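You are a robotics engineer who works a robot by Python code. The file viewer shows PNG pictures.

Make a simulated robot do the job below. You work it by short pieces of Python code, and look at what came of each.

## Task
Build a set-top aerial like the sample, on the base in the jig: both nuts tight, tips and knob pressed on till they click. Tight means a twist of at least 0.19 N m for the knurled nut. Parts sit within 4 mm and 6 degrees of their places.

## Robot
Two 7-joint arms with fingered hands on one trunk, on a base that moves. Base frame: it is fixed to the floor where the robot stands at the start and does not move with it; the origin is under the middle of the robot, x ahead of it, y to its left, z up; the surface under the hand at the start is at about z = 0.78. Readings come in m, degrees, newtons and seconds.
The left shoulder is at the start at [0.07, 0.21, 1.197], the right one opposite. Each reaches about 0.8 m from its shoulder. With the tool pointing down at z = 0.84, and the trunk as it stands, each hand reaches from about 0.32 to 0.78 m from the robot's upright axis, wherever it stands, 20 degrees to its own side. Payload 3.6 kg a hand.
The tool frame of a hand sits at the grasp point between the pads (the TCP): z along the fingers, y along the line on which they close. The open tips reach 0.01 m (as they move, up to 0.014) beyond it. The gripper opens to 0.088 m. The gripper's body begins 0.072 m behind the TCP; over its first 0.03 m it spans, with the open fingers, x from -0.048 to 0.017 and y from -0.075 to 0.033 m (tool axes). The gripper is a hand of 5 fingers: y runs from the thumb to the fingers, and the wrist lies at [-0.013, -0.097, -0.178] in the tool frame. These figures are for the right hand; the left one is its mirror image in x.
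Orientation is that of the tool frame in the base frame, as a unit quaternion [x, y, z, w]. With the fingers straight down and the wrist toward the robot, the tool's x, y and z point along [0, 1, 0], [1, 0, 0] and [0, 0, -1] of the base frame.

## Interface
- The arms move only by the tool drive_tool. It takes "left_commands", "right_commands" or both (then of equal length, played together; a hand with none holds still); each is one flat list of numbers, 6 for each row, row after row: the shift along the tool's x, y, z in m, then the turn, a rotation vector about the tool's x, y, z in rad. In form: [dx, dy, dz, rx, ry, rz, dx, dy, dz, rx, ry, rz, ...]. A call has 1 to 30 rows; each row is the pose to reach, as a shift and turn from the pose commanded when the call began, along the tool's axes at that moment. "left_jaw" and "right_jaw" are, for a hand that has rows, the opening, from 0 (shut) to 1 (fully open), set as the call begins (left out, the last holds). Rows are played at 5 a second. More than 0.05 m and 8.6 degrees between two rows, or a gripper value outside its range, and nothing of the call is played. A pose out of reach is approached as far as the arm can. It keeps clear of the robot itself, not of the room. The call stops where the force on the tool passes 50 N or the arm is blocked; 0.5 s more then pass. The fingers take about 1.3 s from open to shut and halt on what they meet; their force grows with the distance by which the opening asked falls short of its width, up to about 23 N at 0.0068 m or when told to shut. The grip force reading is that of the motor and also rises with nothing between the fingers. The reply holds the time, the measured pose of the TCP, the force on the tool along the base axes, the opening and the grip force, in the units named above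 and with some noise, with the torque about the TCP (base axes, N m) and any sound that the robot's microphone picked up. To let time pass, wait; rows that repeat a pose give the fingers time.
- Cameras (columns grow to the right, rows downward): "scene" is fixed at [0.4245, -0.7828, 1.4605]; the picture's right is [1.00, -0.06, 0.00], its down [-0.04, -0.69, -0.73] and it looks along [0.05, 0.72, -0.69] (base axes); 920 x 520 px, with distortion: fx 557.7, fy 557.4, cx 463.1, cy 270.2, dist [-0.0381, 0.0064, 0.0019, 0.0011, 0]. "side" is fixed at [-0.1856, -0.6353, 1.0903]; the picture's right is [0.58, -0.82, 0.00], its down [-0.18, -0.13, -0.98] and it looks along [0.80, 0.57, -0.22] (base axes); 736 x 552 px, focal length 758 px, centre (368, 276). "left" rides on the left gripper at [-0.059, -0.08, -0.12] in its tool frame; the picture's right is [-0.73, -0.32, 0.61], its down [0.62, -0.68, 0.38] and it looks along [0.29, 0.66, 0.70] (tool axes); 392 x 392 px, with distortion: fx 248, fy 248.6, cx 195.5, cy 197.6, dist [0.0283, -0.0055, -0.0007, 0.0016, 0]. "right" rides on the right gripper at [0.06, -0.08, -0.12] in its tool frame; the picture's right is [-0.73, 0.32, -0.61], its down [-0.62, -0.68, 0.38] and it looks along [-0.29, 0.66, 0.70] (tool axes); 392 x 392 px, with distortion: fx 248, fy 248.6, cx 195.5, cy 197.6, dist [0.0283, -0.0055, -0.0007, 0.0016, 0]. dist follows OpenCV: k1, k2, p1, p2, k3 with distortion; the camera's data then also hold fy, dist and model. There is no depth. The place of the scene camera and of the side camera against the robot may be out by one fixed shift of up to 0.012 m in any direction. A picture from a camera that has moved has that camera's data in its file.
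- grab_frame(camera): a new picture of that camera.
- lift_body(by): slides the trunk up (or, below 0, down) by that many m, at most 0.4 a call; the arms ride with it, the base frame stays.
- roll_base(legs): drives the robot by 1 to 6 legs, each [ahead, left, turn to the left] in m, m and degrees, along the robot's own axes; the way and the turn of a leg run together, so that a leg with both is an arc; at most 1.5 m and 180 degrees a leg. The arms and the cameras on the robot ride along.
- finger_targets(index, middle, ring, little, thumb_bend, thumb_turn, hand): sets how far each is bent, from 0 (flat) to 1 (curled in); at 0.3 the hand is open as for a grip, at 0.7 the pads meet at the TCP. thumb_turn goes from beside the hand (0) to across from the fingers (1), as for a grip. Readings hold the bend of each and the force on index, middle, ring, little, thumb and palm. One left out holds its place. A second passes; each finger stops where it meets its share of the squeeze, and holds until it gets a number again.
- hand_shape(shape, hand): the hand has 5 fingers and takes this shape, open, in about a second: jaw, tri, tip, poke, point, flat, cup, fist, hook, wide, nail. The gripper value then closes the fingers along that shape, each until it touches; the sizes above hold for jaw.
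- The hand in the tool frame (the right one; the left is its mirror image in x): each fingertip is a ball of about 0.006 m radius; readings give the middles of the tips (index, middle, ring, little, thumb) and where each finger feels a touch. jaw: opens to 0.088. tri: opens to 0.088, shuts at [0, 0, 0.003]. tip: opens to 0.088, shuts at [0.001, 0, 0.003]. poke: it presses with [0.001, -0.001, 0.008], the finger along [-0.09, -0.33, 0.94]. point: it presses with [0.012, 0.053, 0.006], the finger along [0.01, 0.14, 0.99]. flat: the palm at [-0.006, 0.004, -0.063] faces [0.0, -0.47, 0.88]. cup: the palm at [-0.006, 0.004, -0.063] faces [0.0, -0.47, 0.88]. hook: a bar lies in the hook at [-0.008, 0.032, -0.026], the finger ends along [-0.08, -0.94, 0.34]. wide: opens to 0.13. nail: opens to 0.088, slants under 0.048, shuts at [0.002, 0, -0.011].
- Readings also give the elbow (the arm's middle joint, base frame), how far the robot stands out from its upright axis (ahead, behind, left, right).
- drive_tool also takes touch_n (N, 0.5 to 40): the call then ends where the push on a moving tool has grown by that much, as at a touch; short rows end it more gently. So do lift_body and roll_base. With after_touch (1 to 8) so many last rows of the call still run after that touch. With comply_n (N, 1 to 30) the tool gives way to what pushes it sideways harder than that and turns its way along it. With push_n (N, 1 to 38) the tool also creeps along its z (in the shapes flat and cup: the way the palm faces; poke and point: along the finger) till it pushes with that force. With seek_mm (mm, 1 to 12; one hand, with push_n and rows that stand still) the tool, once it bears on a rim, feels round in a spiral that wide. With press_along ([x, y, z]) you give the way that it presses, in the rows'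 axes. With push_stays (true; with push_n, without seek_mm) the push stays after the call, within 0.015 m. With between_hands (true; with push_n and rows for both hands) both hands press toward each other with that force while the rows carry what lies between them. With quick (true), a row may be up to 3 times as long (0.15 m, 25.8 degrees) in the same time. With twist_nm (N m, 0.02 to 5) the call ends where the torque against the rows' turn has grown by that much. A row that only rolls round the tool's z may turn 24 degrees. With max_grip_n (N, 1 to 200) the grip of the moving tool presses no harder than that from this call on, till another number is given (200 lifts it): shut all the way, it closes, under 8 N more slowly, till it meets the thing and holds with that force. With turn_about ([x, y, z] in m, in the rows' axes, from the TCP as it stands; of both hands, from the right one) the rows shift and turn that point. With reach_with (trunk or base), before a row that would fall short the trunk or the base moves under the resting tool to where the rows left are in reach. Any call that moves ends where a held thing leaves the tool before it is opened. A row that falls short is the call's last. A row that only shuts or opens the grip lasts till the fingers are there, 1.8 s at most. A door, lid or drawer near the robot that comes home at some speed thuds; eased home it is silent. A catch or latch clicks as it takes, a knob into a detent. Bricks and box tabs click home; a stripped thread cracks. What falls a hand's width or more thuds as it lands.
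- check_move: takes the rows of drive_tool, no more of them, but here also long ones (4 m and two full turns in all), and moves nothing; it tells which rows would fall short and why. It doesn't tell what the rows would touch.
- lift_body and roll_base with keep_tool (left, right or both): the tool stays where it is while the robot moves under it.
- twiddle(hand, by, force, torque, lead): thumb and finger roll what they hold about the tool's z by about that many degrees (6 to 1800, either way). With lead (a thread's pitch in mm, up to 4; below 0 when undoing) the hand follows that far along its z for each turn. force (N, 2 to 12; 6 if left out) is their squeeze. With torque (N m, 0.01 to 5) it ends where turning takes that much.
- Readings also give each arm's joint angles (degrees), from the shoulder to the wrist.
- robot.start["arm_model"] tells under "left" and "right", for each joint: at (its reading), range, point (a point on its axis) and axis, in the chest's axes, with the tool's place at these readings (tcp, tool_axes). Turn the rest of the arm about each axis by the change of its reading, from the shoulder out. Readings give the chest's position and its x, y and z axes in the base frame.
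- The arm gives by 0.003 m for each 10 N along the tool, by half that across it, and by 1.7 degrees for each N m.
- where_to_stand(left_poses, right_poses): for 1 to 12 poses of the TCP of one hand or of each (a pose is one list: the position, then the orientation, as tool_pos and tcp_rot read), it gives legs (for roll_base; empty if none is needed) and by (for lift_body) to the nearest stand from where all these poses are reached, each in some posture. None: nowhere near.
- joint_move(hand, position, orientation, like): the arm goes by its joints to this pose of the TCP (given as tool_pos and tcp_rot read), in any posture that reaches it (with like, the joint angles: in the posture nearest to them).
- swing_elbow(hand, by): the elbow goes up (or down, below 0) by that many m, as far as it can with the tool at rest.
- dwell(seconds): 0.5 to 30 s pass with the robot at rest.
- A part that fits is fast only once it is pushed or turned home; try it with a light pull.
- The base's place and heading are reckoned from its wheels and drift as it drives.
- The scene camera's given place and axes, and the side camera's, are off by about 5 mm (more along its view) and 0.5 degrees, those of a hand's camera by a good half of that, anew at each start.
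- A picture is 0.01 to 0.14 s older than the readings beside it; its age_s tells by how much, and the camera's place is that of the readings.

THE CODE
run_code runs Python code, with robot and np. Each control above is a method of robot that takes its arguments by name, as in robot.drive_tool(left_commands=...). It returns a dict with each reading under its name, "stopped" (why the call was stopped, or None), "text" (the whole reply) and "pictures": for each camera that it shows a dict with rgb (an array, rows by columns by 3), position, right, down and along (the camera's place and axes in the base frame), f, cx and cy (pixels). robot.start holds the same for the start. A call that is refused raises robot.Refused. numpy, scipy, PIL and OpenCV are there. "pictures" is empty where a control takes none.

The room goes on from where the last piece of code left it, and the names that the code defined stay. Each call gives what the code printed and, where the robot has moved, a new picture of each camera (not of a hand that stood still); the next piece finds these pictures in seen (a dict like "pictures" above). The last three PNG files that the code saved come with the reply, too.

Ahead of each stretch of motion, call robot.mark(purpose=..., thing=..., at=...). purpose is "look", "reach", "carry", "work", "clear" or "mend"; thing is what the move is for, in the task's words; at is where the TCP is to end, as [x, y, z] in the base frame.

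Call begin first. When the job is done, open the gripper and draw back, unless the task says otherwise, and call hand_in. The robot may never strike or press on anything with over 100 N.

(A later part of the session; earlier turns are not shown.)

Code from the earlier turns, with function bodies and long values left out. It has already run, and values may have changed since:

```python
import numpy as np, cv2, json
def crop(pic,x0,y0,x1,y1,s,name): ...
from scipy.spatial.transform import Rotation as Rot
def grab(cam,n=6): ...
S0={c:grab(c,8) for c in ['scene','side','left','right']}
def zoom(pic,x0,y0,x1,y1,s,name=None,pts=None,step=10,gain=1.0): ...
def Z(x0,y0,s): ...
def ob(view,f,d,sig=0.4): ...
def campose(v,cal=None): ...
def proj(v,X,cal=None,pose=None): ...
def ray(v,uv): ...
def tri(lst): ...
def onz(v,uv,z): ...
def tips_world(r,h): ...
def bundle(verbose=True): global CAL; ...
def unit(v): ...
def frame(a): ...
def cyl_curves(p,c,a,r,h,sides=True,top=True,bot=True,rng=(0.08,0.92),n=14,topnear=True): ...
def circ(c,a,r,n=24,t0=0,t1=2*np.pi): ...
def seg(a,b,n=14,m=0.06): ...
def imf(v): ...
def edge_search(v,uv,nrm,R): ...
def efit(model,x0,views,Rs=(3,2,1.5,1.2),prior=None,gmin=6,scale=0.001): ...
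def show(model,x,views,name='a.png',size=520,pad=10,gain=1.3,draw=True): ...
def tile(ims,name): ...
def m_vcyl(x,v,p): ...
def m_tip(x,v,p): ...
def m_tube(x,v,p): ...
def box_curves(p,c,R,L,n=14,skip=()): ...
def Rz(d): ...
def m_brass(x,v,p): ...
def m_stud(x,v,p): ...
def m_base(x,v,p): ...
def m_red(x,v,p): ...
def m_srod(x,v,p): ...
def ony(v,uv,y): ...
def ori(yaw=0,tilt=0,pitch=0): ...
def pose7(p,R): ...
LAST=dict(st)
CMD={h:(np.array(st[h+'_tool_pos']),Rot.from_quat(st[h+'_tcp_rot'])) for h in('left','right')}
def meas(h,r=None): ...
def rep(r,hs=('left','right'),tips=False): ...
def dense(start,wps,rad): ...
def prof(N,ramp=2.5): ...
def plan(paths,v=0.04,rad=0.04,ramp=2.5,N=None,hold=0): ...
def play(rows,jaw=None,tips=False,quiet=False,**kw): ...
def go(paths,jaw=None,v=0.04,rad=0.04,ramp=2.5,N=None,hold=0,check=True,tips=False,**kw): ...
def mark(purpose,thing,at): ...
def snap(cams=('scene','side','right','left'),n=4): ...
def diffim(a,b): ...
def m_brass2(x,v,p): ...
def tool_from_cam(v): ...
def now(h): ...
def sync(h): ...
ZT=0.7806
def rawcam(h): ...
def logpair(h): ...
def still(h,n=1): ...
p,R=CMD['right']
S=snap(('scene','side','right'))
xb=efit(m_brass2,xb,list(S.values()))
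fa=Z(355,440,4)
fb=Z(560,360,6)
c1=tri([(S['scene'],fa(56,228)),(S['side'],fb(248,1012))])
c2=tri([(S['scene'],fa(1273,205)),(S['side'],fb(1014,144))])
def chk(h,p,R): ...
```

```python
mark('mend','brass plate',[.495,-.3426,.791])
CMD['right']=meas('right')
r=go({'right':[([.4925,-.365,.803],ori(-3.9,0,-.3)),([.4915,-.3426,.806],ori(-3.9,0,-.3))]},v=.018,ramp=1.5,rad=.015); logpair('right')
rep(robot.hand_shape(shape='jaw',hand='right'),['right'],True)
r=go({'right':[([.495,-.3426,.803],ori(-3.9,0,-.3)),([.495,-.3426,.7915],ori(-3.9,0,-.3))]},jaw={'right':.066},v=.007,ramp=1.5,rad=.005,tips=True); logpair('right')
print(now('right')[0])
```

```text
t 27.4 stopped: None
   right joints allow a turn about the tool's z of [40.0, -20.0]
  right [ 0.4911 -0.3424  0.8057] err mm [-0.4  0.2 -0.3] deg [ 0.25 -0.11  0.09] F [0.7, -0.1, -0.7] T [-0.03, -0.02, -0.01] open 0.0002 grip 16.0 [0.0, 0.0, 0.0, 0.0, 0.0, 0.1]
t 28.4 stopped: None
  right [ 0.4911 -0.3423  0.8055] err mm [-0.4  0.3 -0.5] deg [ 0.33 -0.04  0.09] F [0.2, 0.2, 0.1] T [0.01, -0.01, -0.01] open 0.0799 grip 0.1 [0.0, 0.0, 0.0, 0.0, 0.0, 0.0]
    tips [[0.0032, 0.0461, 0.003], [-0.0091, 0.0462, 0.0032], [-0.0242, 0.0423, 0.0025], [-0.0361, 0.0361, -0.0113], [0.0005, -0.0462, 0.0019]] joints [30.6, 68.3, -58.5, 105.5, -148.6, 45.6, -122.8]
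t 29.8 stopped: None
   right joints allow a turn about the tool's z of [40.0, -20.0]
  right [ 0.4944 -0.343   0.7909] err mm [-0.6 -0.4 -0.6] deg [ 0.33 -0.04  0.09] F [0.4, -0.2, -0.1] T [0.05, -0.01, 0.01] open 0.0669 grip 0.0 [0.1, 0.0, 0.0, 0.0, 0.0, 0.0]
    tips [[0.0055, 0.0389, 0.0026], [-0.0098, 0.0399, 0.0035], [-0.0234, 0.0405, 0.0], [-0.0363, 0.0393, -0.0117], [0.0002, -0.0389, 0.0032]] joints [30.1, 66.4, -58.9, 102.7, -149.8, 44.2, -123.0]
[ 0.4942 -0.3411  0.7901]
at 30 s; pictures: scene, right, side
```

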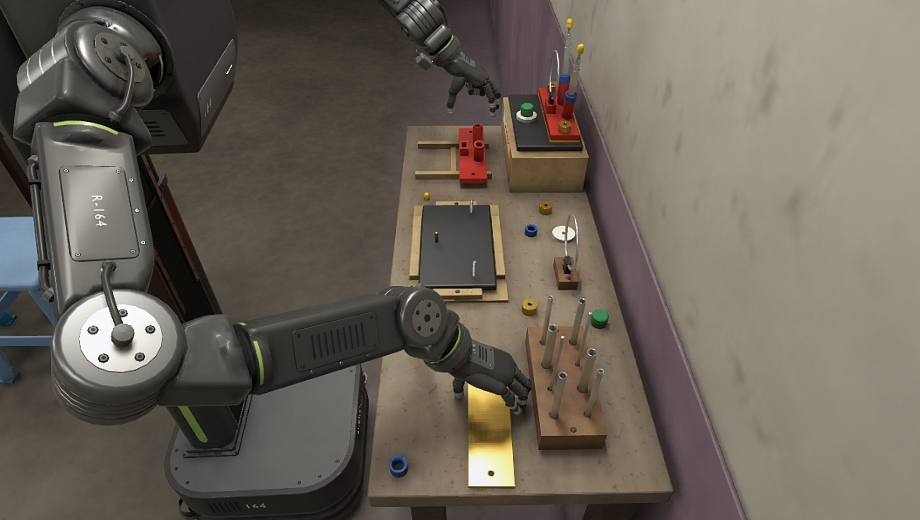

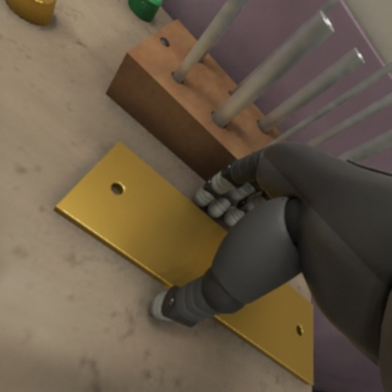

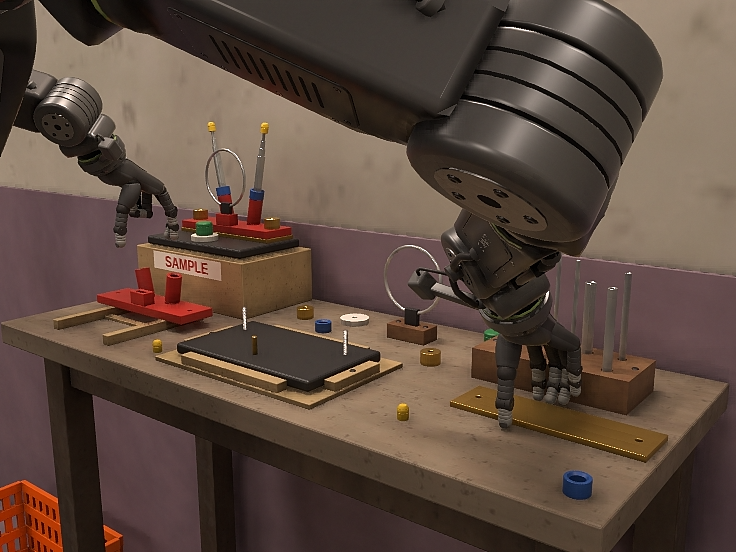

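```python
r=play(still('right',3),jaw={'right':0.0},max_grip_n=6,push_n=3,tips=True); logpair('right')
```

```text
t 31.6 stopped: None
   left_mean force [0.09, 0.12, 0.03]
   right_mean force [0.22, -0.11, 3.83]
   right_touch [[0.0048, 0.0302, 0.0058], [-0.0087, 0.0306, 0.0062], [-0.0242, 0.0292, 0.0051], None, [0.0003, -0.0275, 0.0048]]
   right joints allow a turn about the tool's z of [40.0, -20.0]
  right [ 0.4943 -0.3431  0.7913] err mm [-0.7 -0.5 -0.2] deg [ 0.17 -0.19  0.09] F [0.8, 0.0, 2.4] T [-0.02, 0.01, 0.04] open 0.0552 grip 5.0 [1.9, 1.4, 1.1, 0.0, 3.5, 0.0]
    tips [[0.0052, 0.034, 0.0026], [-0.0085, 0.0349, 0.0048], [-0.0237, 0.0295, -0.0002], [-0.0355, 0.0309, -0.0109], [-0.0003, -0.0325, 0.0032]] joints [30.0, 66.5, -58.9, 102.7, -149.9, 44.1, -122.9]
at 32 s; pictures: scene, right, side
```

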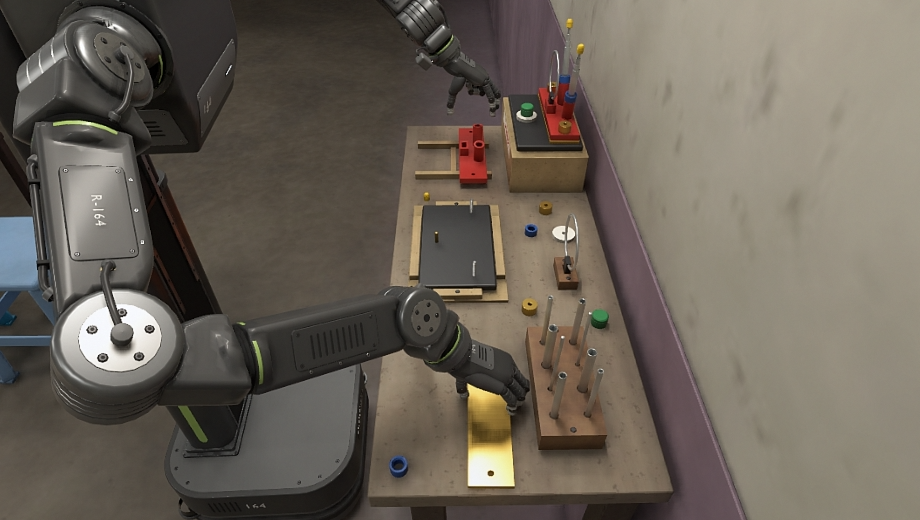

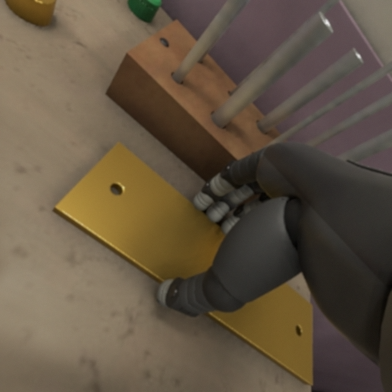

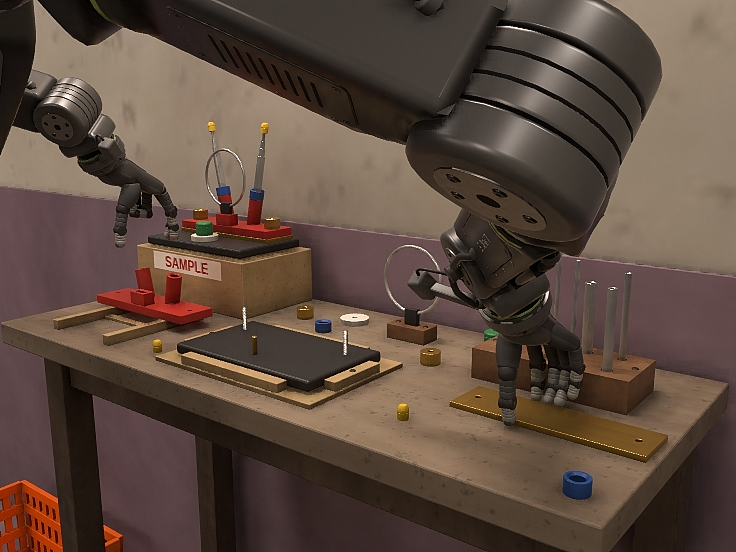

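```python
p,R=CMD['right']
tgt=p+[-.0053,-.102,0]
mark('mend','brass plate',tgt)
R2=Rot.from_euler('z',-3.1,degrees=True)*R
r=go({'right':[(tgt,R2)]},v=.011,ramp=2.5,push_n=3,tips=True); logpair('right')
S=snap(('scene','side','right'))
xb=efit(m_brass2,[.486,-.4745,-.007],[S['side'],S['right']],Rs=(6,4,2,1.5)); print(xb)
show(m_brass2,xb,list(S.values()),'a.png',size=440)
```

```text
t 34.5 stopped: None
   right_touch [[0.0027, 0.0301, 0.0104], [-0.0115, 0.0303, 0.0105], None, None, [-0.0018, -0.0274, 0.0096]]
   right joints allow a turn about the tool's z of [60.0, -10.0]
  right [ 0.4879 -0.4443  0.795 ] err mm [-1.1  0.8  3.7] deg [-0.24 -0.06  0.26] F [-1.3, 3.6, 2.4] T [0.05, 0.02, 0.02] open 0.0427 grip 6.2 [1.3, 3.4, 0.0, 0.0, 3.9, 0.0]
    tips [[0.0045, 0.0281, 0.0039], [-0.0094, 0.0315, 0.0049], [-0.0236, 0.0272, -0.0002], [-0.0356, 0.0271, -0.0111], [0.002, -0.0263, 0.0031]] joints [30.2, 74.5, -60.0, 93.0, -136.7, 31.4, -133.5]
Traceback (most recent call last):
  File "code34", line 8, in <module>
    xb=efit(m_brass2,[.486,-.4745,-.007],[S['side'],S['right']],Rs=(6,4,2,1.5)); print(xb)
  File "code11", line 61, in efit
    s=least_squares(res,x,loss='cauchy',f_scale=1.2,x_scale=scale); x=s.x
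  File "code11", line 58, in res
    U=proj(v,np.vstack(model(x,v,po[0])),pose=po); out.append(((U-d[0])*d[1]).sum(1)*d[2]/0.3)
                                                                ~^~~~~
ValueError: operands could not be broadcast together with shapes (150,2) (124,2)
at 35 s; pictures: scene, right, side
```

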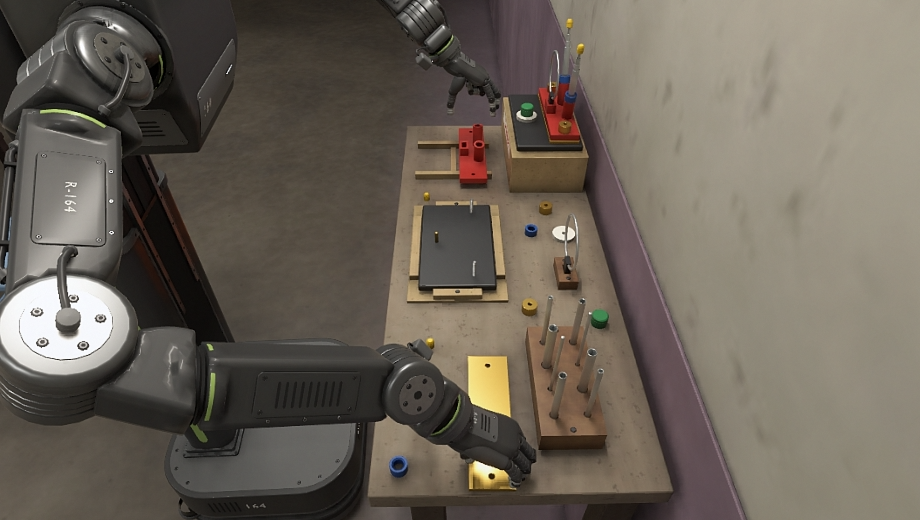

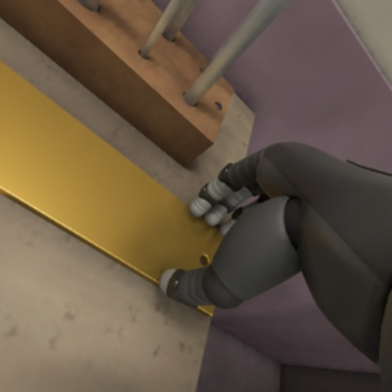

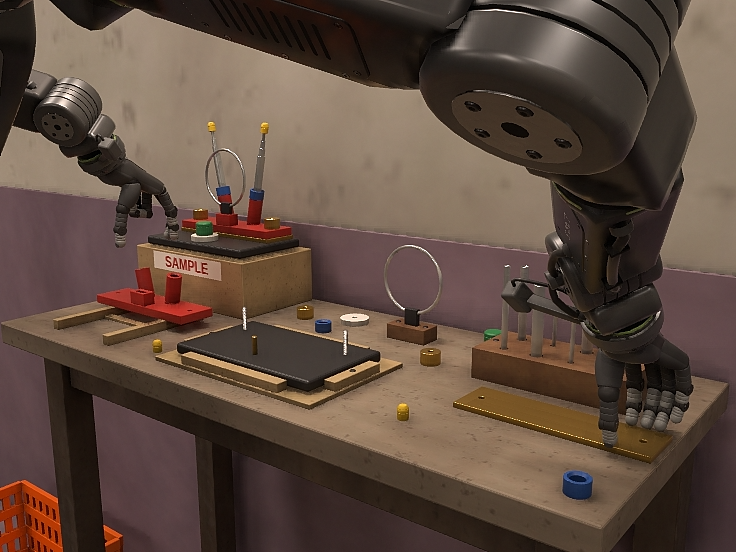

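```python
FROZEN={}
def box_curves(p,c,R,L,n=14,key=0):
    L=np.asarray(L); k=(p.tobytes(),key)
    if k not in FROZEN: 
        q=R.T@(p-c); FROZEN[k]=(np.where(q>L,1,np.where(q<-L,-1,0)),[max(3,int(n*min(1,l/0.03))) for l in L],[0.05 if l>.01 else .25 for l in L])
    sg,ms,mg=FROZEN[k]; out=[]
    for ax in range(3):
        o=[i for i in range(3) if i!=ax]
        for s0 in(1,-1):
            for s1 in(1,-1):
                if s0==sg[o[0]] or s1==sg[o[1]]:
                    a=np.zeros(3);a[o[0]]=s0*L[o[0]];a[o[1]]=s1*L[o[1]];b=a.copy();a[ax]=-L[ax];b[ax]=L[ax]
                    out.append(seg(c+R@a,c+R@b,ms[ax],mg[ax]))
    return out
_efit=efit
def efit(*a,**k):
    FROZEN.clear(); return _efit(*a,**k)
xb=efit(m_brass2,[.493,-.3755,-.004],[S['side'],S['scene']],Rs=(4,3,2,1.5)); print(xb)
yaw=xb[2]*1000; ey=Rz(yaw)@[0,1,0]; c=np.array([xb[0],xb[1],0])
pp=c+ey*(.1019+.011)
mark('mend','brass plate',[pp[0],pp[1],.7905])
p,R=CMD['right']
r=go({'right':[(p+[0,.003,.017],R),([pp[0]-.003,pp[1]-.01,.812],ori(yaw,0,-.3)),([pp[0]-.003,pp[1],.808],ori(yaw,0,-.3))]},jaw={'right':.058},v=.04,rad=.015); logpair('right')
rep(robot.hand_shape(shape='tip',hand='right'),['right'],True)
r=go({'right':[([pp[0],pp[1],.7935],ori(yaw,0,-.3))]},jaw={'right':.028},N=5,ramp=1.5,tips=True); logpair('right')
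```

```text
[ 0.4931 -0.3762 -0.0037]
t 36.6 stopped: None
   right joints allow a turn about the tool's z of [30.0, -30.0]
  right [ 0.4997 -0.2655  0.8061] err mm [ 2.3 -2.  -1.9] deg [-0.06  0.22 -0.26] F [-0.5, 0.2, 0.5] T [0.0, 0.04, 0.01] open 0.0582 grip 0.1 [0.0, 0.0, 0.1, 0.0, 0.0, 0.0]
t 37.5 stopped: None
  right [ 0.4998 -0.2654  0.8059] err mm [ 2.4 -1.9 -2.1] deg [-0.06  0.22 -0.26] F [-0.4, 0.1, -0.5] T [-0.02, 0.02, -0.02] open 0.0834 grip 0.0 [0.0, 0.1, 0.0, 0.0, 0.1, 0.1]
    tips [[-0.0007, 0.0487, 0.0024], [-0.0079, -0.0022, -0.0384], [-0.0224, -0.0055, -0.0432], [-0.0301, -0.0083, -0.0464], [0.0, -0.0498, 0.0013]] joints [32.9, 57.6, -59.2, 108.4, -155.5, 58.5, -118.4]
t 39.1 stopped: None
   right joints allow a turn about the tool's z of [30.0, -30.0]
  right [ 0.5022 -0.2645  0.7935] err mm [ 1.8 -1.   0. ] deg [-0.06  0.22 -0.26] F [-0.7, 0.0, -0.3] T [0.0, -0.02, -0.01] open 0.0268 grip 0.1 [0.0, 0.0, 0.0, 0.0, 0.1, 0.1]
    tips [[0.0, 0.0192, 0.0033], [-0.0065, -0.003, -0.0407], [-0.0207, -0.0058, -0.0465], [-0.0311, -0.0071, -0.052], [-0.0004, -0.0201, 0.0028]] joints [32.3, 56.4, -59.7, 106.2, -156.7, 57.0, -118.3]
at 39 s; pictures: scene, right, side
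```

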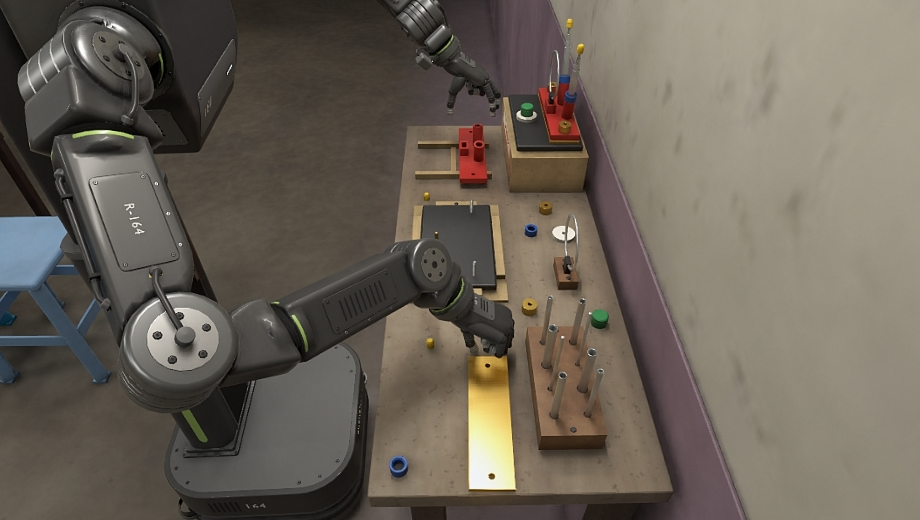

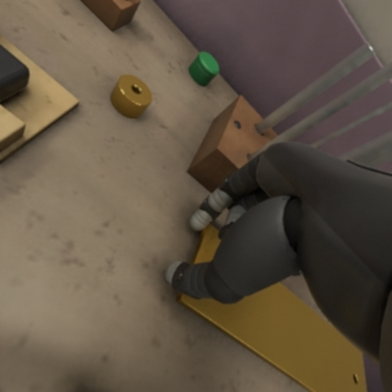

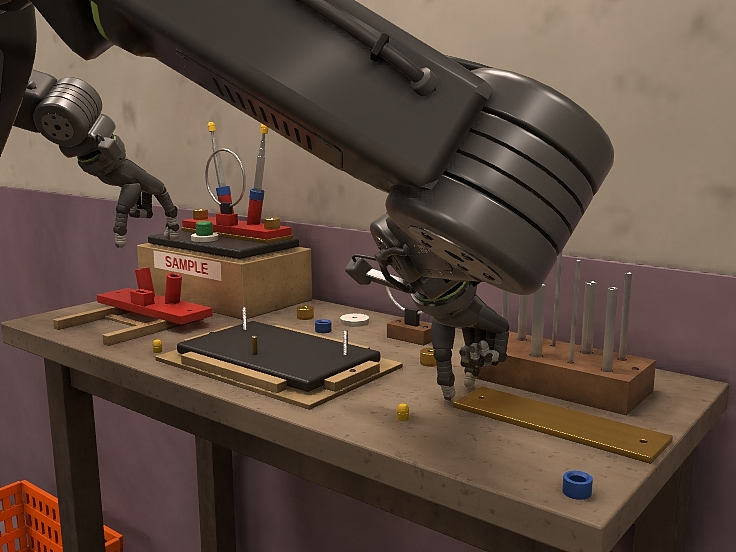

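```python
p,R=CMD['right']
mark('mend','brass plate',[.4965,-.3645,.7903])
r=go({'right':[([p[0]-.0012,p[1]-.001,.7902],R,.002),([.4975,-.315,.7902],ori(-5.3,0,-.3)),([.4958,-.3635,.7902],ori(-6.8,0,-.3))]},v=.009,ramp=2.5,tips=True); logpair('right')
S=snap(('scene','side','right'))
zoom(S['side'],480,380,736,530,4,'b.png',gain=1.3)
```

```text
t 42.5 stopped: None
   right_touch [[0.0001, 0.0218, 0.0089], None, None, None, [-0.0048, -0.0204, 0.0045]]
   right joints allow a turn about the tool's z of [50.0, -20.0]
  right [ 0.4956 -0.3621  0.7904] err mm [-0.2  1.4  0.2] deg [ 0.11  0.21 -0.26] F [0.4, 3.1, 2.6] T [-0.01, -0.06, 0.04] open 0.0253 grip 0.1 [3.1, 0.0, 0.0, 0.1, 0.9, 0.0]
    tips [[-0.0003, 0.0198, 0.0048], [-0.007, -0.0031, -0.0386], [-0.0207, -0.0058, -0.0465], [-0.0311, -0.0071, -0.052], [0.0003, -0.0209, 0.0013]] joints [30.3, 67.0, -58.5, 100.3, -148.5, 43.9, -122.4]
at 43 s; pictures: scene, right, side, b.png
```

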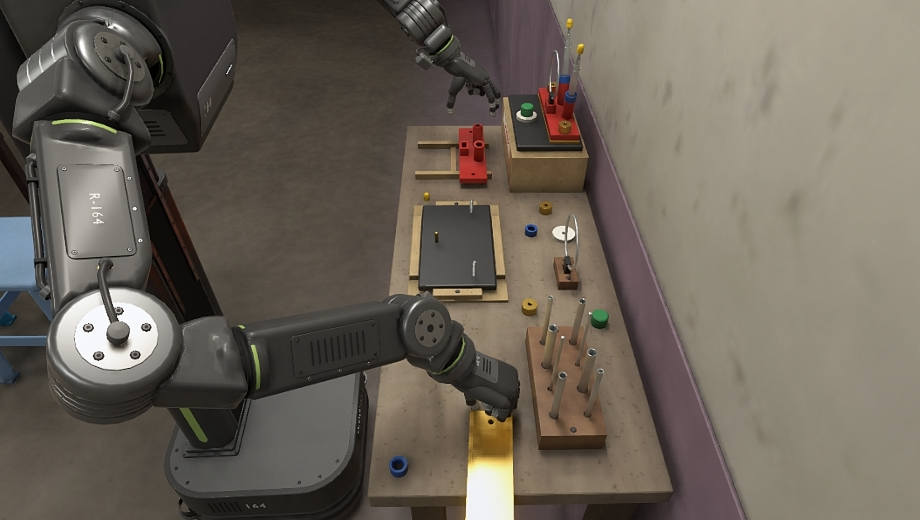

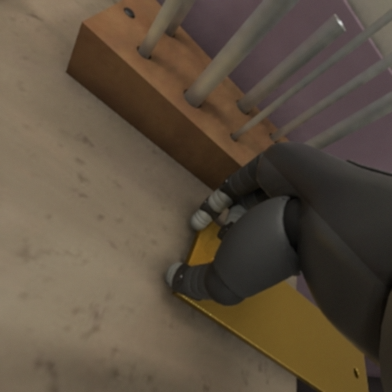

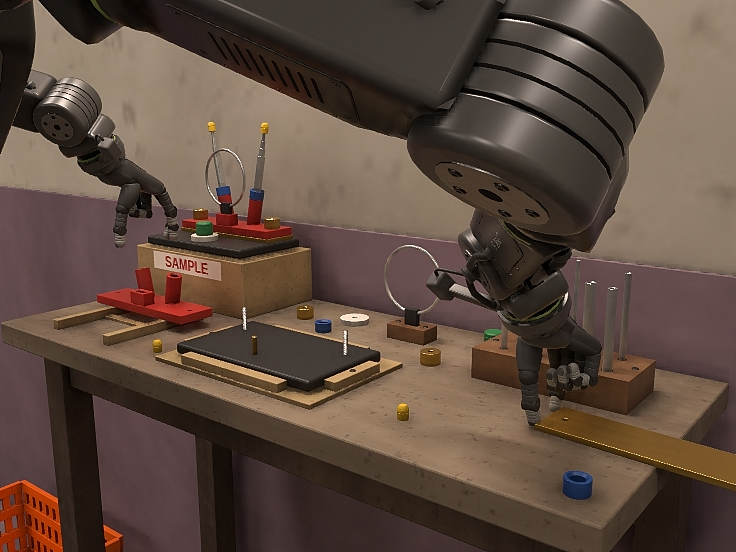

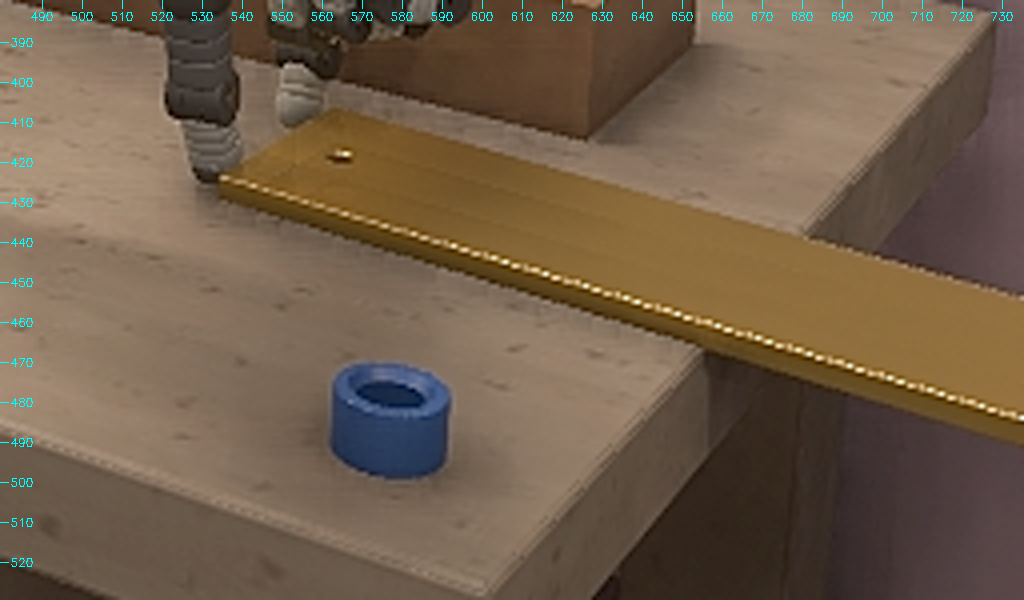

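```python
xb=efit(m_brass2,[.486,-.468,-.006],list(S.values()),Rs=(5,3,2,1.5)); print(xb)
print(efit(m_brass2,xb,[S['side']]),efit(m_brass2,xb,[S['right']]))
ye=lambda x:-.4832-(x-.485)*np.tan(np.radians(2.73))
print('inside by',xb[1]-ye(xb[0]))
show(m_brass2,xb,list(S.values()),'a.png',size=440)
```

```text
[ 0.4853 -0.4682 -0.0063]
[ 0.4844 -0.4687 -0.0061] [ 0.4855 -0.4681 -0.0062]
inside by 0.014973218770031271
at 43 s; pictures: a.png
```

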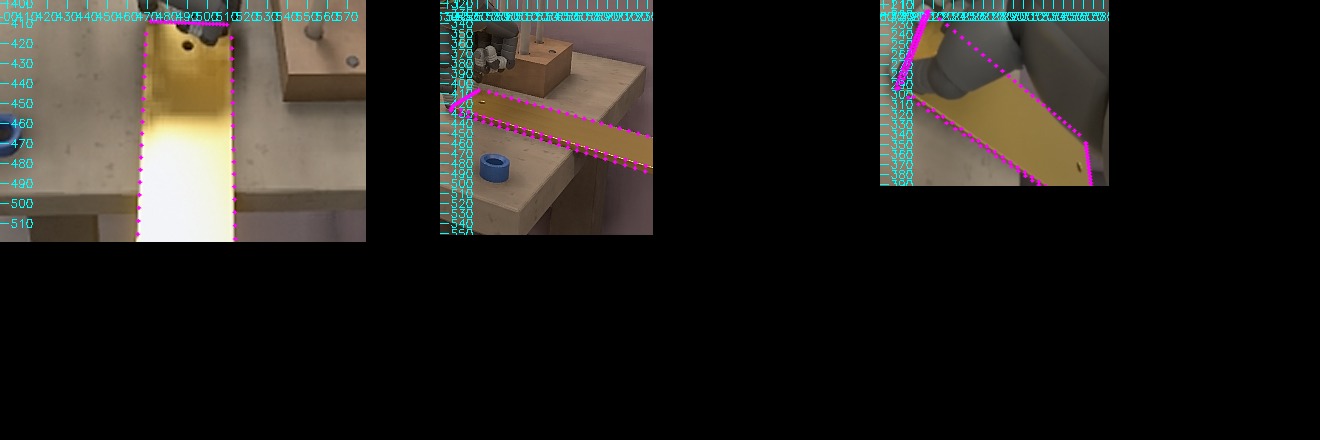

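```python
p,R=CMD['right']; ey=Rz(-6.5)@[0,1,0]
r=go({'right':[(p-ey*.007,R)]},N=3,ramp=.5); logpair('right')
S=snap(('scene','side','right'))
xb=efit(m_brass2,xb+[-.0008,-.007,0],list(S.values()),Rs=(3,2,1.5)); print(xb,'inside by',xb[1]-ye(xb[0]))
yaw=xb[2]*1000; ey=Rz(yaw)@[0,1,0]; c=np.array([xb[0],xb[1],0])
off=(xb[1]-ye(xb[0]))+.0083
g=c-ey*off; print(g,off)
mark('reach','brass plate',[g[0],g[1],.7845])
p,R=CMD['right']
r=go({'right':[(p+ey*.009+[0,0,.001],R,.004),(p+ey*.009+[0,0,.026],R,.015),([g[0],g[1],.816],ori(yaw,0,-.3),.015),([g[0],g[1],.808],ori(yaw,0,-.3))]},jaw={'right':.028},v=.03,ramp=3.5); logpair('right')
rep(robot.hand_shape(shape='jaw',hand='right'),['right'],True)
```

```text
t 43.7 stopped: None
   right joints allow a turn about the tool's z of [50.0, -20.0]
  right [ 0.4959 -0.3716  0.7903] err mm [ 0.9 -1.1  0.1] deg [ 0.05  0.46 -0.33] F [-0.3, 0.6, -0.5] T [-0.01, -0.04, -0.03] open 0.0279 grip 3.5 [0.1, 0.0, 0.1, 0.0, 0.3, 0.0]
[ 0.4844 -0.4758 -0.006 ] inside by 0.007403580562150736
[ 0.4827 -0.4914  0.    ] 0.015703580562150737
t 44.4 stopped: stopped in row 2 (right hand): the held thing left the tool; the commanded pose is now the measured one
   right_touch [[0.0013, 0.021, 0.0084], None, None, None, None]
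   right joints allow a turn about the tool's z of [50.0, -20.0]
   stopped in row 2 (right hand) the held thing left the tool; the commanded pose is now the measured one
  right [ 0.496  -0.3712  0.7908] err mm [ 13.3 120.2 -17.2] deg [ 0.11  0.21 -1.18] F [-0.6, 2.0, 2.2] T [0.0, -0.06, 0.0] open 0.0279 grip 0.0 [2.2, 0.1, 0.0, 0.0, 0.1, 0.0]
t 45.3 stopped: None
   right_touch [None, [-0.0057, 0.0484, 0.0099], None, None, None]
  right [ 0.4957 -0.3714  0.7906] err mm [-0.3 -0.2 -0.2] deg [-0.16  0.01 -0.  ] F [0.1, 0.5, -0.4] T [-0.03, -0.01, -0.01] open 0.0792 grip 0.0 [0.0, 0.4, 0.0, 0.1, 0.1, 0.0]
    tips [[0.0045, 0.0485, 0.0027], [-0.0097, 0.046, 0.0034], [-0.0235, 0.042, 0.0017], [-0.0364, 0.0386, -0.0126], [-0.0002, -0.0486, 0.0022]] joints [30.0, 67.9, -58.6, 99.8, -147.9, 42.8, -122.9]
at 45 s; pictures: scene, right, side
```

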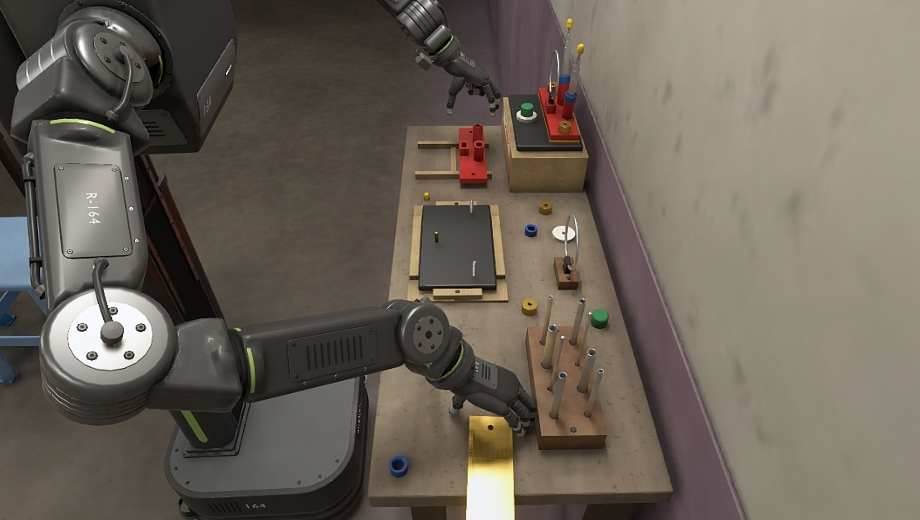

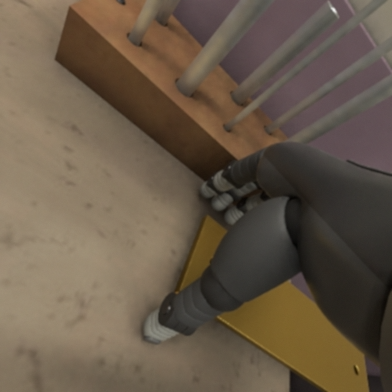

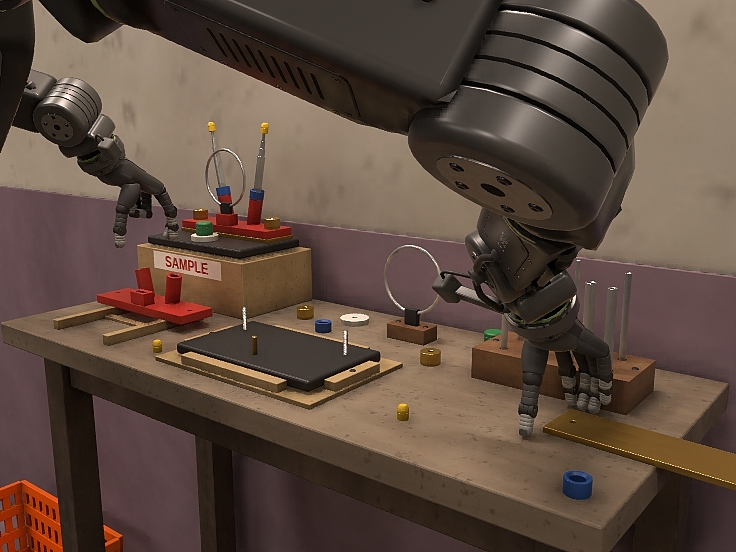

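```python
class Halt(Exception): pass
_play=play
def play(rows,jaw=None,tips=False,quiet=False,**kw):
    r=_play(rows,jaw,tips,quiet,**kw)
    if r['stopped'] and not any(k in kw for k in('touch_n','twist_nm','seek_mm')): raise Halt(r['stopped'])
    return r
S=snap(('scene','side','right'))
xb=efit(m_brass2,xb,list(S.values()),Rs=(3,2,1.5)); print(xb,'inside by',xb[1]-ye(xb[0]))
yaw=xb[2]*1000; ey=Rz(yaw)@[0,1,0]; c=np.array([xb[0],xb[1],0])
off=(xb[1]-ye(xb[0]))+.0083
g=c-ey*off; print(g,off)
assert xb[1]-ye(xb[0])>.004
mark('reach','brass plate',[g[0],g[1],.7845])
CMD['right']=meas('right'); p,R=CMD['right']
r=go({'right':[(p+[-.003,-.005,.014],R,.012),([g[0],g[1],.805],ori(yaw,0,-.3),.012),([g[0],g[1],.7935],ori(yaw,0,-.3))]},jaw={'right':.074},v=.03,ramp=3,tips=True); logpair('right')
print(now('right')[0])
S=snap(('scene','side','right'))
xb=efit(m_brass2,xb,list(S.values()),Rs=(3,2,1.5)); print(xb)
TW=tips_world(LAST,'right'); print(TW, TW[:,1]-ye(TW[:,0]))
```

```text
[ 0.4845 -0.4755 -0.0059] inside by 0.0076571897195257255
[ 0.4829 -0.4914  0.    ] 0.015957189719525727
t 47.7 stopped: None
   right joints allow a turn about the tool's z of [70.0, 0.0]
  right [ 0.4824 -0.4919  0.7912] err mm [-0.5 -0.5 -2.3] deg [ 0.34 -0.04 -0.27] F [-0.8, -0.6, -0.6] T [-0.03, 0.03, -0.03] open 0.075 grip 0.0 [0.0, 0.0, 0.0, 0.0, 0.0, 0.1]
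    tips [[0.0051, 0.0428, 0.0041], [-0.0092, 0.0435, 0.0028], [-0.0233, 0.044, -0.0004], [-0.0359, 0.044, -0.0137], [-0.0006, -0.0428, 0.004]] joints [31.3, 76.4, -62.1, 85.2, -121.8, 24.5, -148.9]
[ 0.4829 -0.4907  0.7912]
[ 0.4851 -0.4775 -0.0058]
[[ 0.5255 -0.4914  0.7874]
 [ 0.5247 -0.5057  0.7886]
 [ 0.5236 -0.5198  0.7917]
 [ 0.5222 -0.5324  0.8049]
 [ 0.4398 -0.4879  0.787 ]] [-0.0063 -0.0206 -0.0347 -0.0474 -0.0068]
at 48 s; pictures: scene, right, side
```

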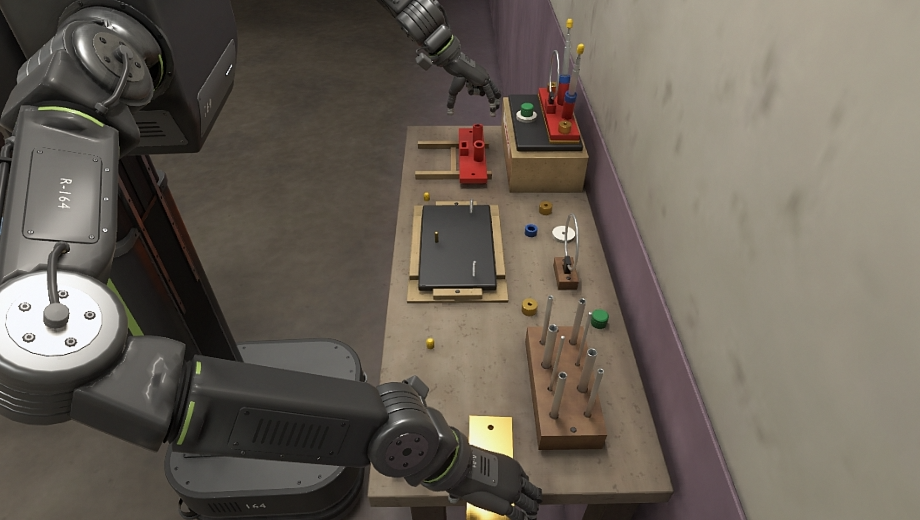

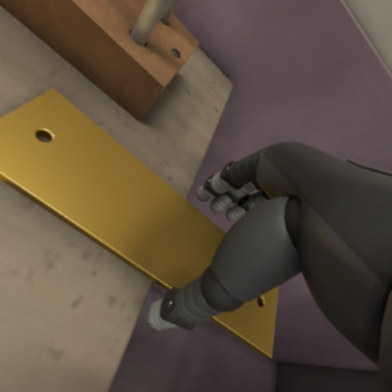

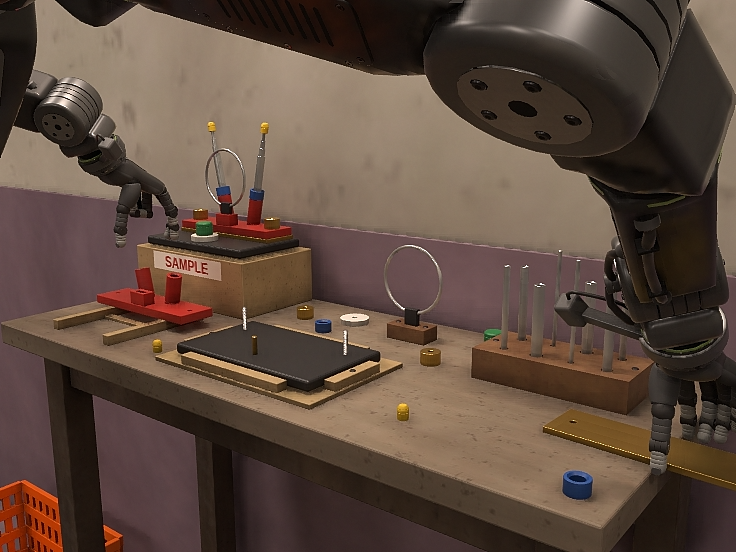

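```python
print(efit(m_brass2,xb,[S['side'],S['scene']],Rs=(3,2,1.5)),efit(m_brass2,xb,[S['right']],Rs=(3,2,1.5)))
p,R=CMD['right']
r=go({'right':[(p+[0,0,-.0068],R)]},N=3,ramp=.5,jaw={'right':.068},tips=True); logpair('right'); print(now('right')[0])
```

```text
[ 0.484  -0.4774 -0.0059] [ 0.485  -0.4789 -0.0058]
t 48.8 stopped: None
   right_touch [None, None, None, None, [0.0066, -0.0415, 0.0054]]
   right joints allow a turn about the tool's z of [70.0, 0.0]
  right [ 0.4837 -0.4915  0.785 ] err mm [ 0.8 -0.1 -1.7] deg [ 0.34 -0.04 -0.27] F [0.4, 0.2, 0.8] T [-0.02, -0.01, 0.01] open 0.07 grip 0.1 [0.1, 0.1, 0.0, 0.0, 0.5, 0.0]
    tips [[0.005, 0.0385, 0.004], [-0.0088, 0.0398, 0.0033], [-0.0227, 0.0403, -0.0001], [-0.0361, 0.0422, -0.0133], [-0.0001, -0.039, 0.0026]] joints [30.9, 75.6, -62.2, 84.3, -122.6, 24.0, -148.6]
[ 0.4833 -0.4911  0.7835]
at 49 s; pictures: scene, right, side
```

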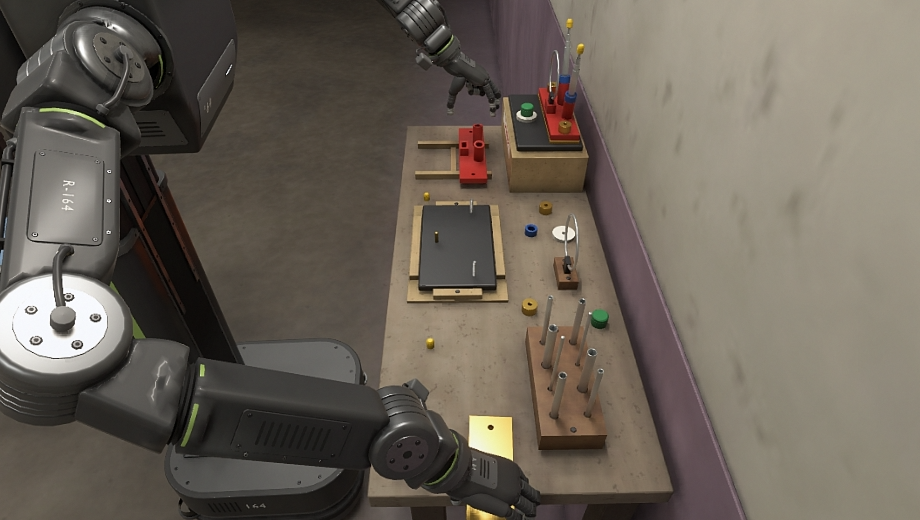

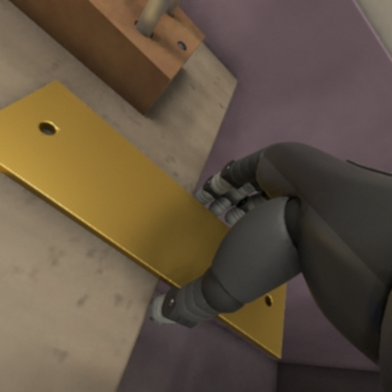

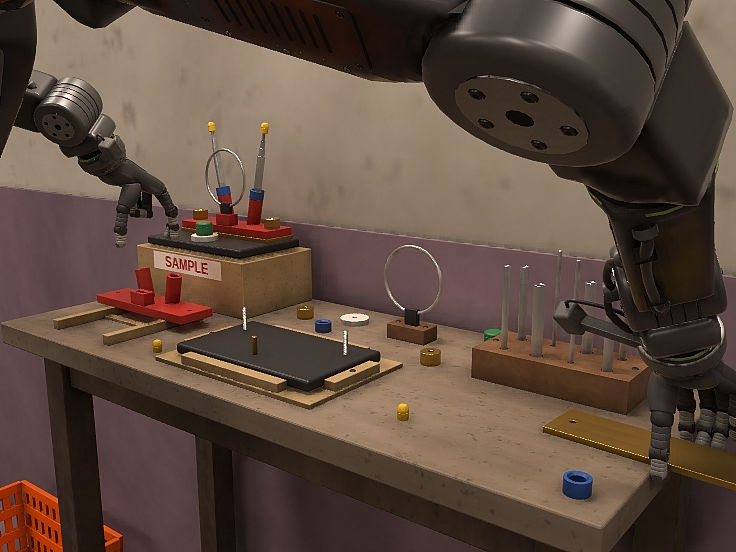

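```python
r=play(still('right',3),jaw={'right':0.0},max_grip_n=200,tips=True); logpair('right'); print(now('right')[0])
```

```text
t 50.1 stopped: None
   left_mean force [-0.01, 0.05, -0.03]
   right_mean force [0.62, -0.52, 0.29]
   right_touch [[0.0056, 0.0285, 0.0042], [-0.0097, 0.0289, 0.0027], [-0.0227, 0.0278, -0.0008], None, [0.0002, -0.03, 0.0027]]
   right joints allow a turn about the tool's z of [70.0, 0.0]
  right [ 0.4839 -0.4914  0.7849] err mm [ 1.  -0.  -1.8] deg [ 0.34 -0.04 -0.27] F [0.2, 0.4, -0.8] T [0.02, 0.05, 0.0] open 0.0575 grip 23.2 [1.6, 0.7, 0.7, 0.0, 3.0, 0.0]
    tips [[0.005, 0.0332, 0.0039], [-0.0087, 0.0348, 0.0025], [-0.0231, 0.0329, -0.0006], [-0.0353, 0.0291, -0.01], [0.0003, -0.0332, 0.0026]] joints [30.9, 75.6, -62.2, 84.3, -122.6, 24.0, -148.5]
[ 0.4836 -0.4909  0.7833]
at 50 s; pictures: scene, right, side
```

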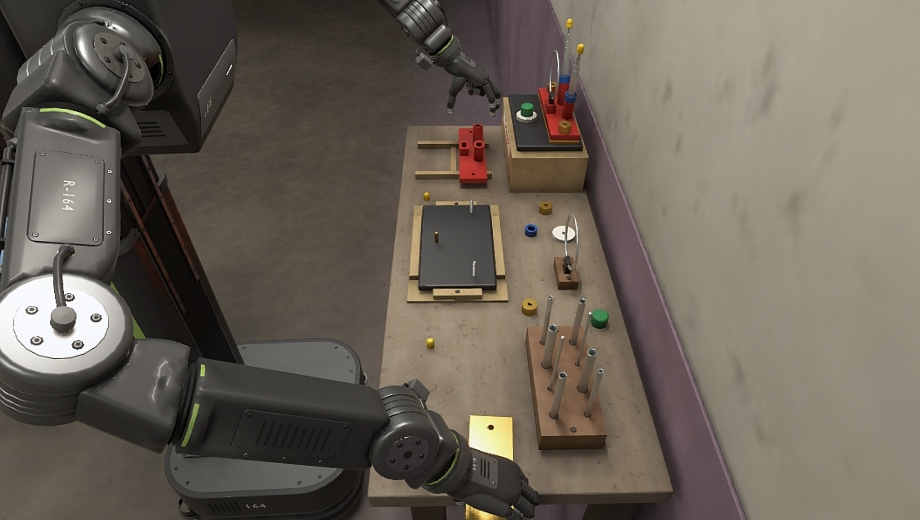

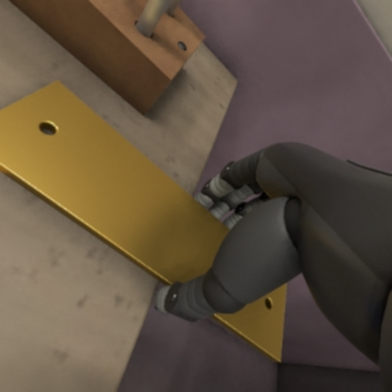

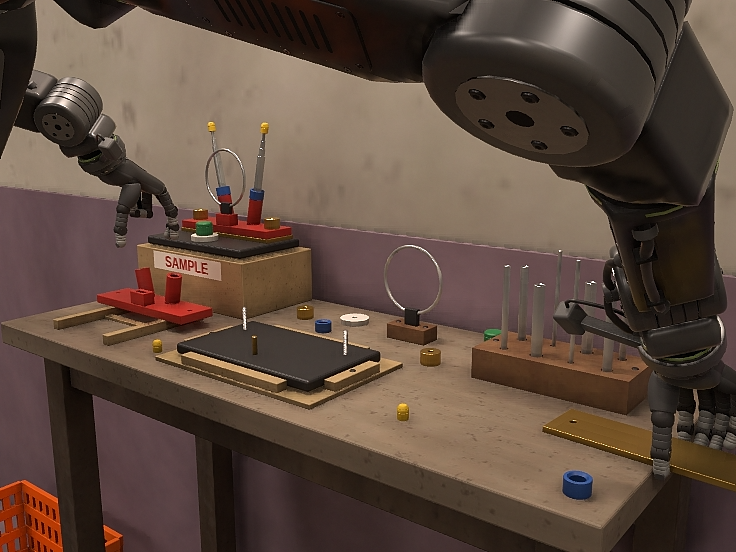

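```python
r=rep(robot.dwell(seconds=0.5),['right'],True)
```

```text
t 50.6 stopped: None
   left_mean force [0.14, 0.09, -0.3]
   right_mean force [-0.45, -0.07, 0.74]
   right_touch [[0.0055, 0.0296, 0.0029], [-0.0086, 0.0288, 0.0028], [-0.023, 0.0291, 0.0], None, [-0.0003, -0.0289, 0.0034]]
  right [ 0.4833 -0.4917  0.7846] err mm [ 0.4 -0.3 -2.1] deg [ 0.34 -0.04 -0.27] F [1.0, -0.1, 0.1] T [0.0, 0.0, 0.05] open 0.0476 grip 22.8 [12.5, 7.0, 3.1, 0.0, 22.4, 0.0]
    tips [[0.0047, 0.0314, 0.0035], [-0.0092, 0.0324, 0.0026], [-0.0231, 0.0329, -0.0006], [-0.0356, 0.0279, -0.0109], [-0.0003, -0.0322, 0.0031]] joints [30.8, 75.6, -62.2, 84.3, -122.5, 23.8, -148.7]
at 51 s; pictures: scene, right, side
```

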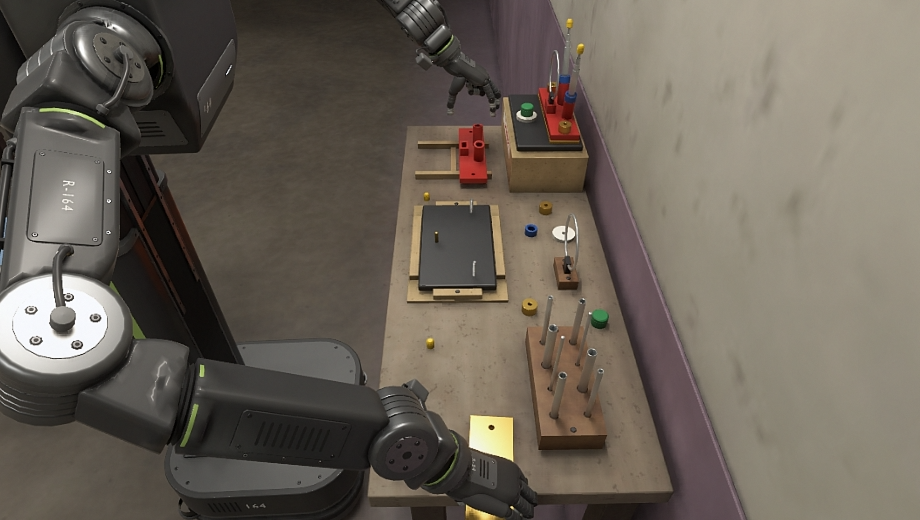

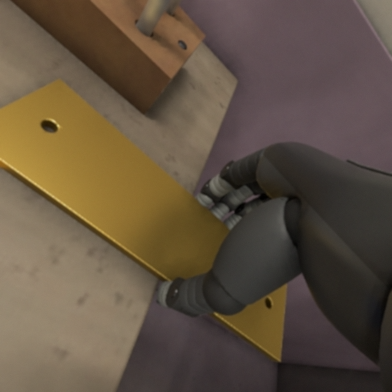

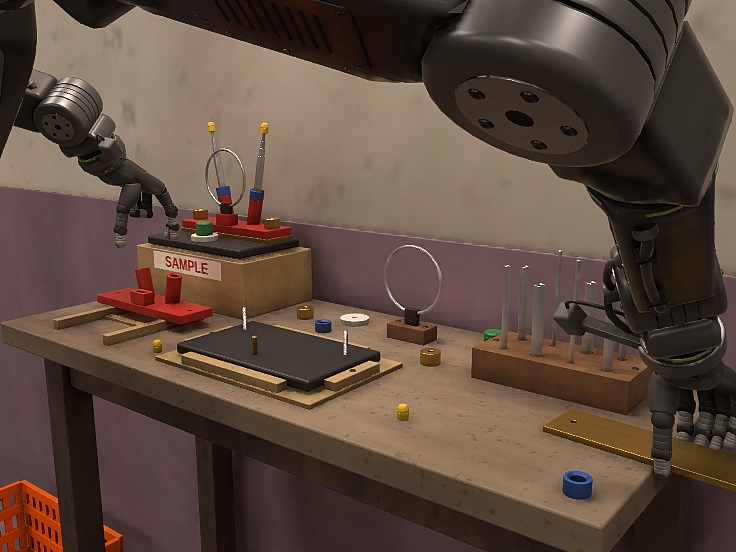

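```python
CMD['right']=meas('right'); p,R=CMD['right']
mark('carry','brass plate',p+[.003,.05,.014])
r=go({'right':[(p+[0,0,.011],R,.005),(p+[.003,.05,.014],R)]},v=.009,ramp=3,tips=True); logpair('right')
S=snap(('scene','side','right'))
def m_plate6(x,v,p,L=(.029,.1019,.0025)):
    return box_curves(p,np.array(x[:3]),Rot.from_rotvec(np.array(x[3:6])*10).as_matrix(),L,24)
```

```text
t 53.5 stopped: None
   right_touch [[0.0054, 0.0299, 0.003], [-0.0106, 0.029, 0.0031], [-0.0237, 0.0289, 0.0001], None, [0.001, -0.0286, 0.0036]]
   right joints allow a turn about the tool's z of [60.0, -10.0]
  right [ 0.4858 -0.4407  0.7985] err mm [-0.5  1.  -0.1] deg [-0.23  0.25  0.41] F [0.2, -0.3, -5.1] T [-0.03, -0.03, -0.03] open 0.0456 grip 23.1 [12.1, 7.0, 3.4, 0.0, 22.5, 0.0]
    tips [[0.0047, 0.0314, 0.0035], [-0.0099, 0.0328, 0.0029], [-0.0231, 0.0321, -0.0001], [-0.0356, 0.0279, -0.0109], [-0.0003, -0.0322, 0.0031]] joints [29.7, 75.5, -59.3, 94.6, -135.6, 31.7, -134.6]
at 54 s; pictures: scene, right, side
```

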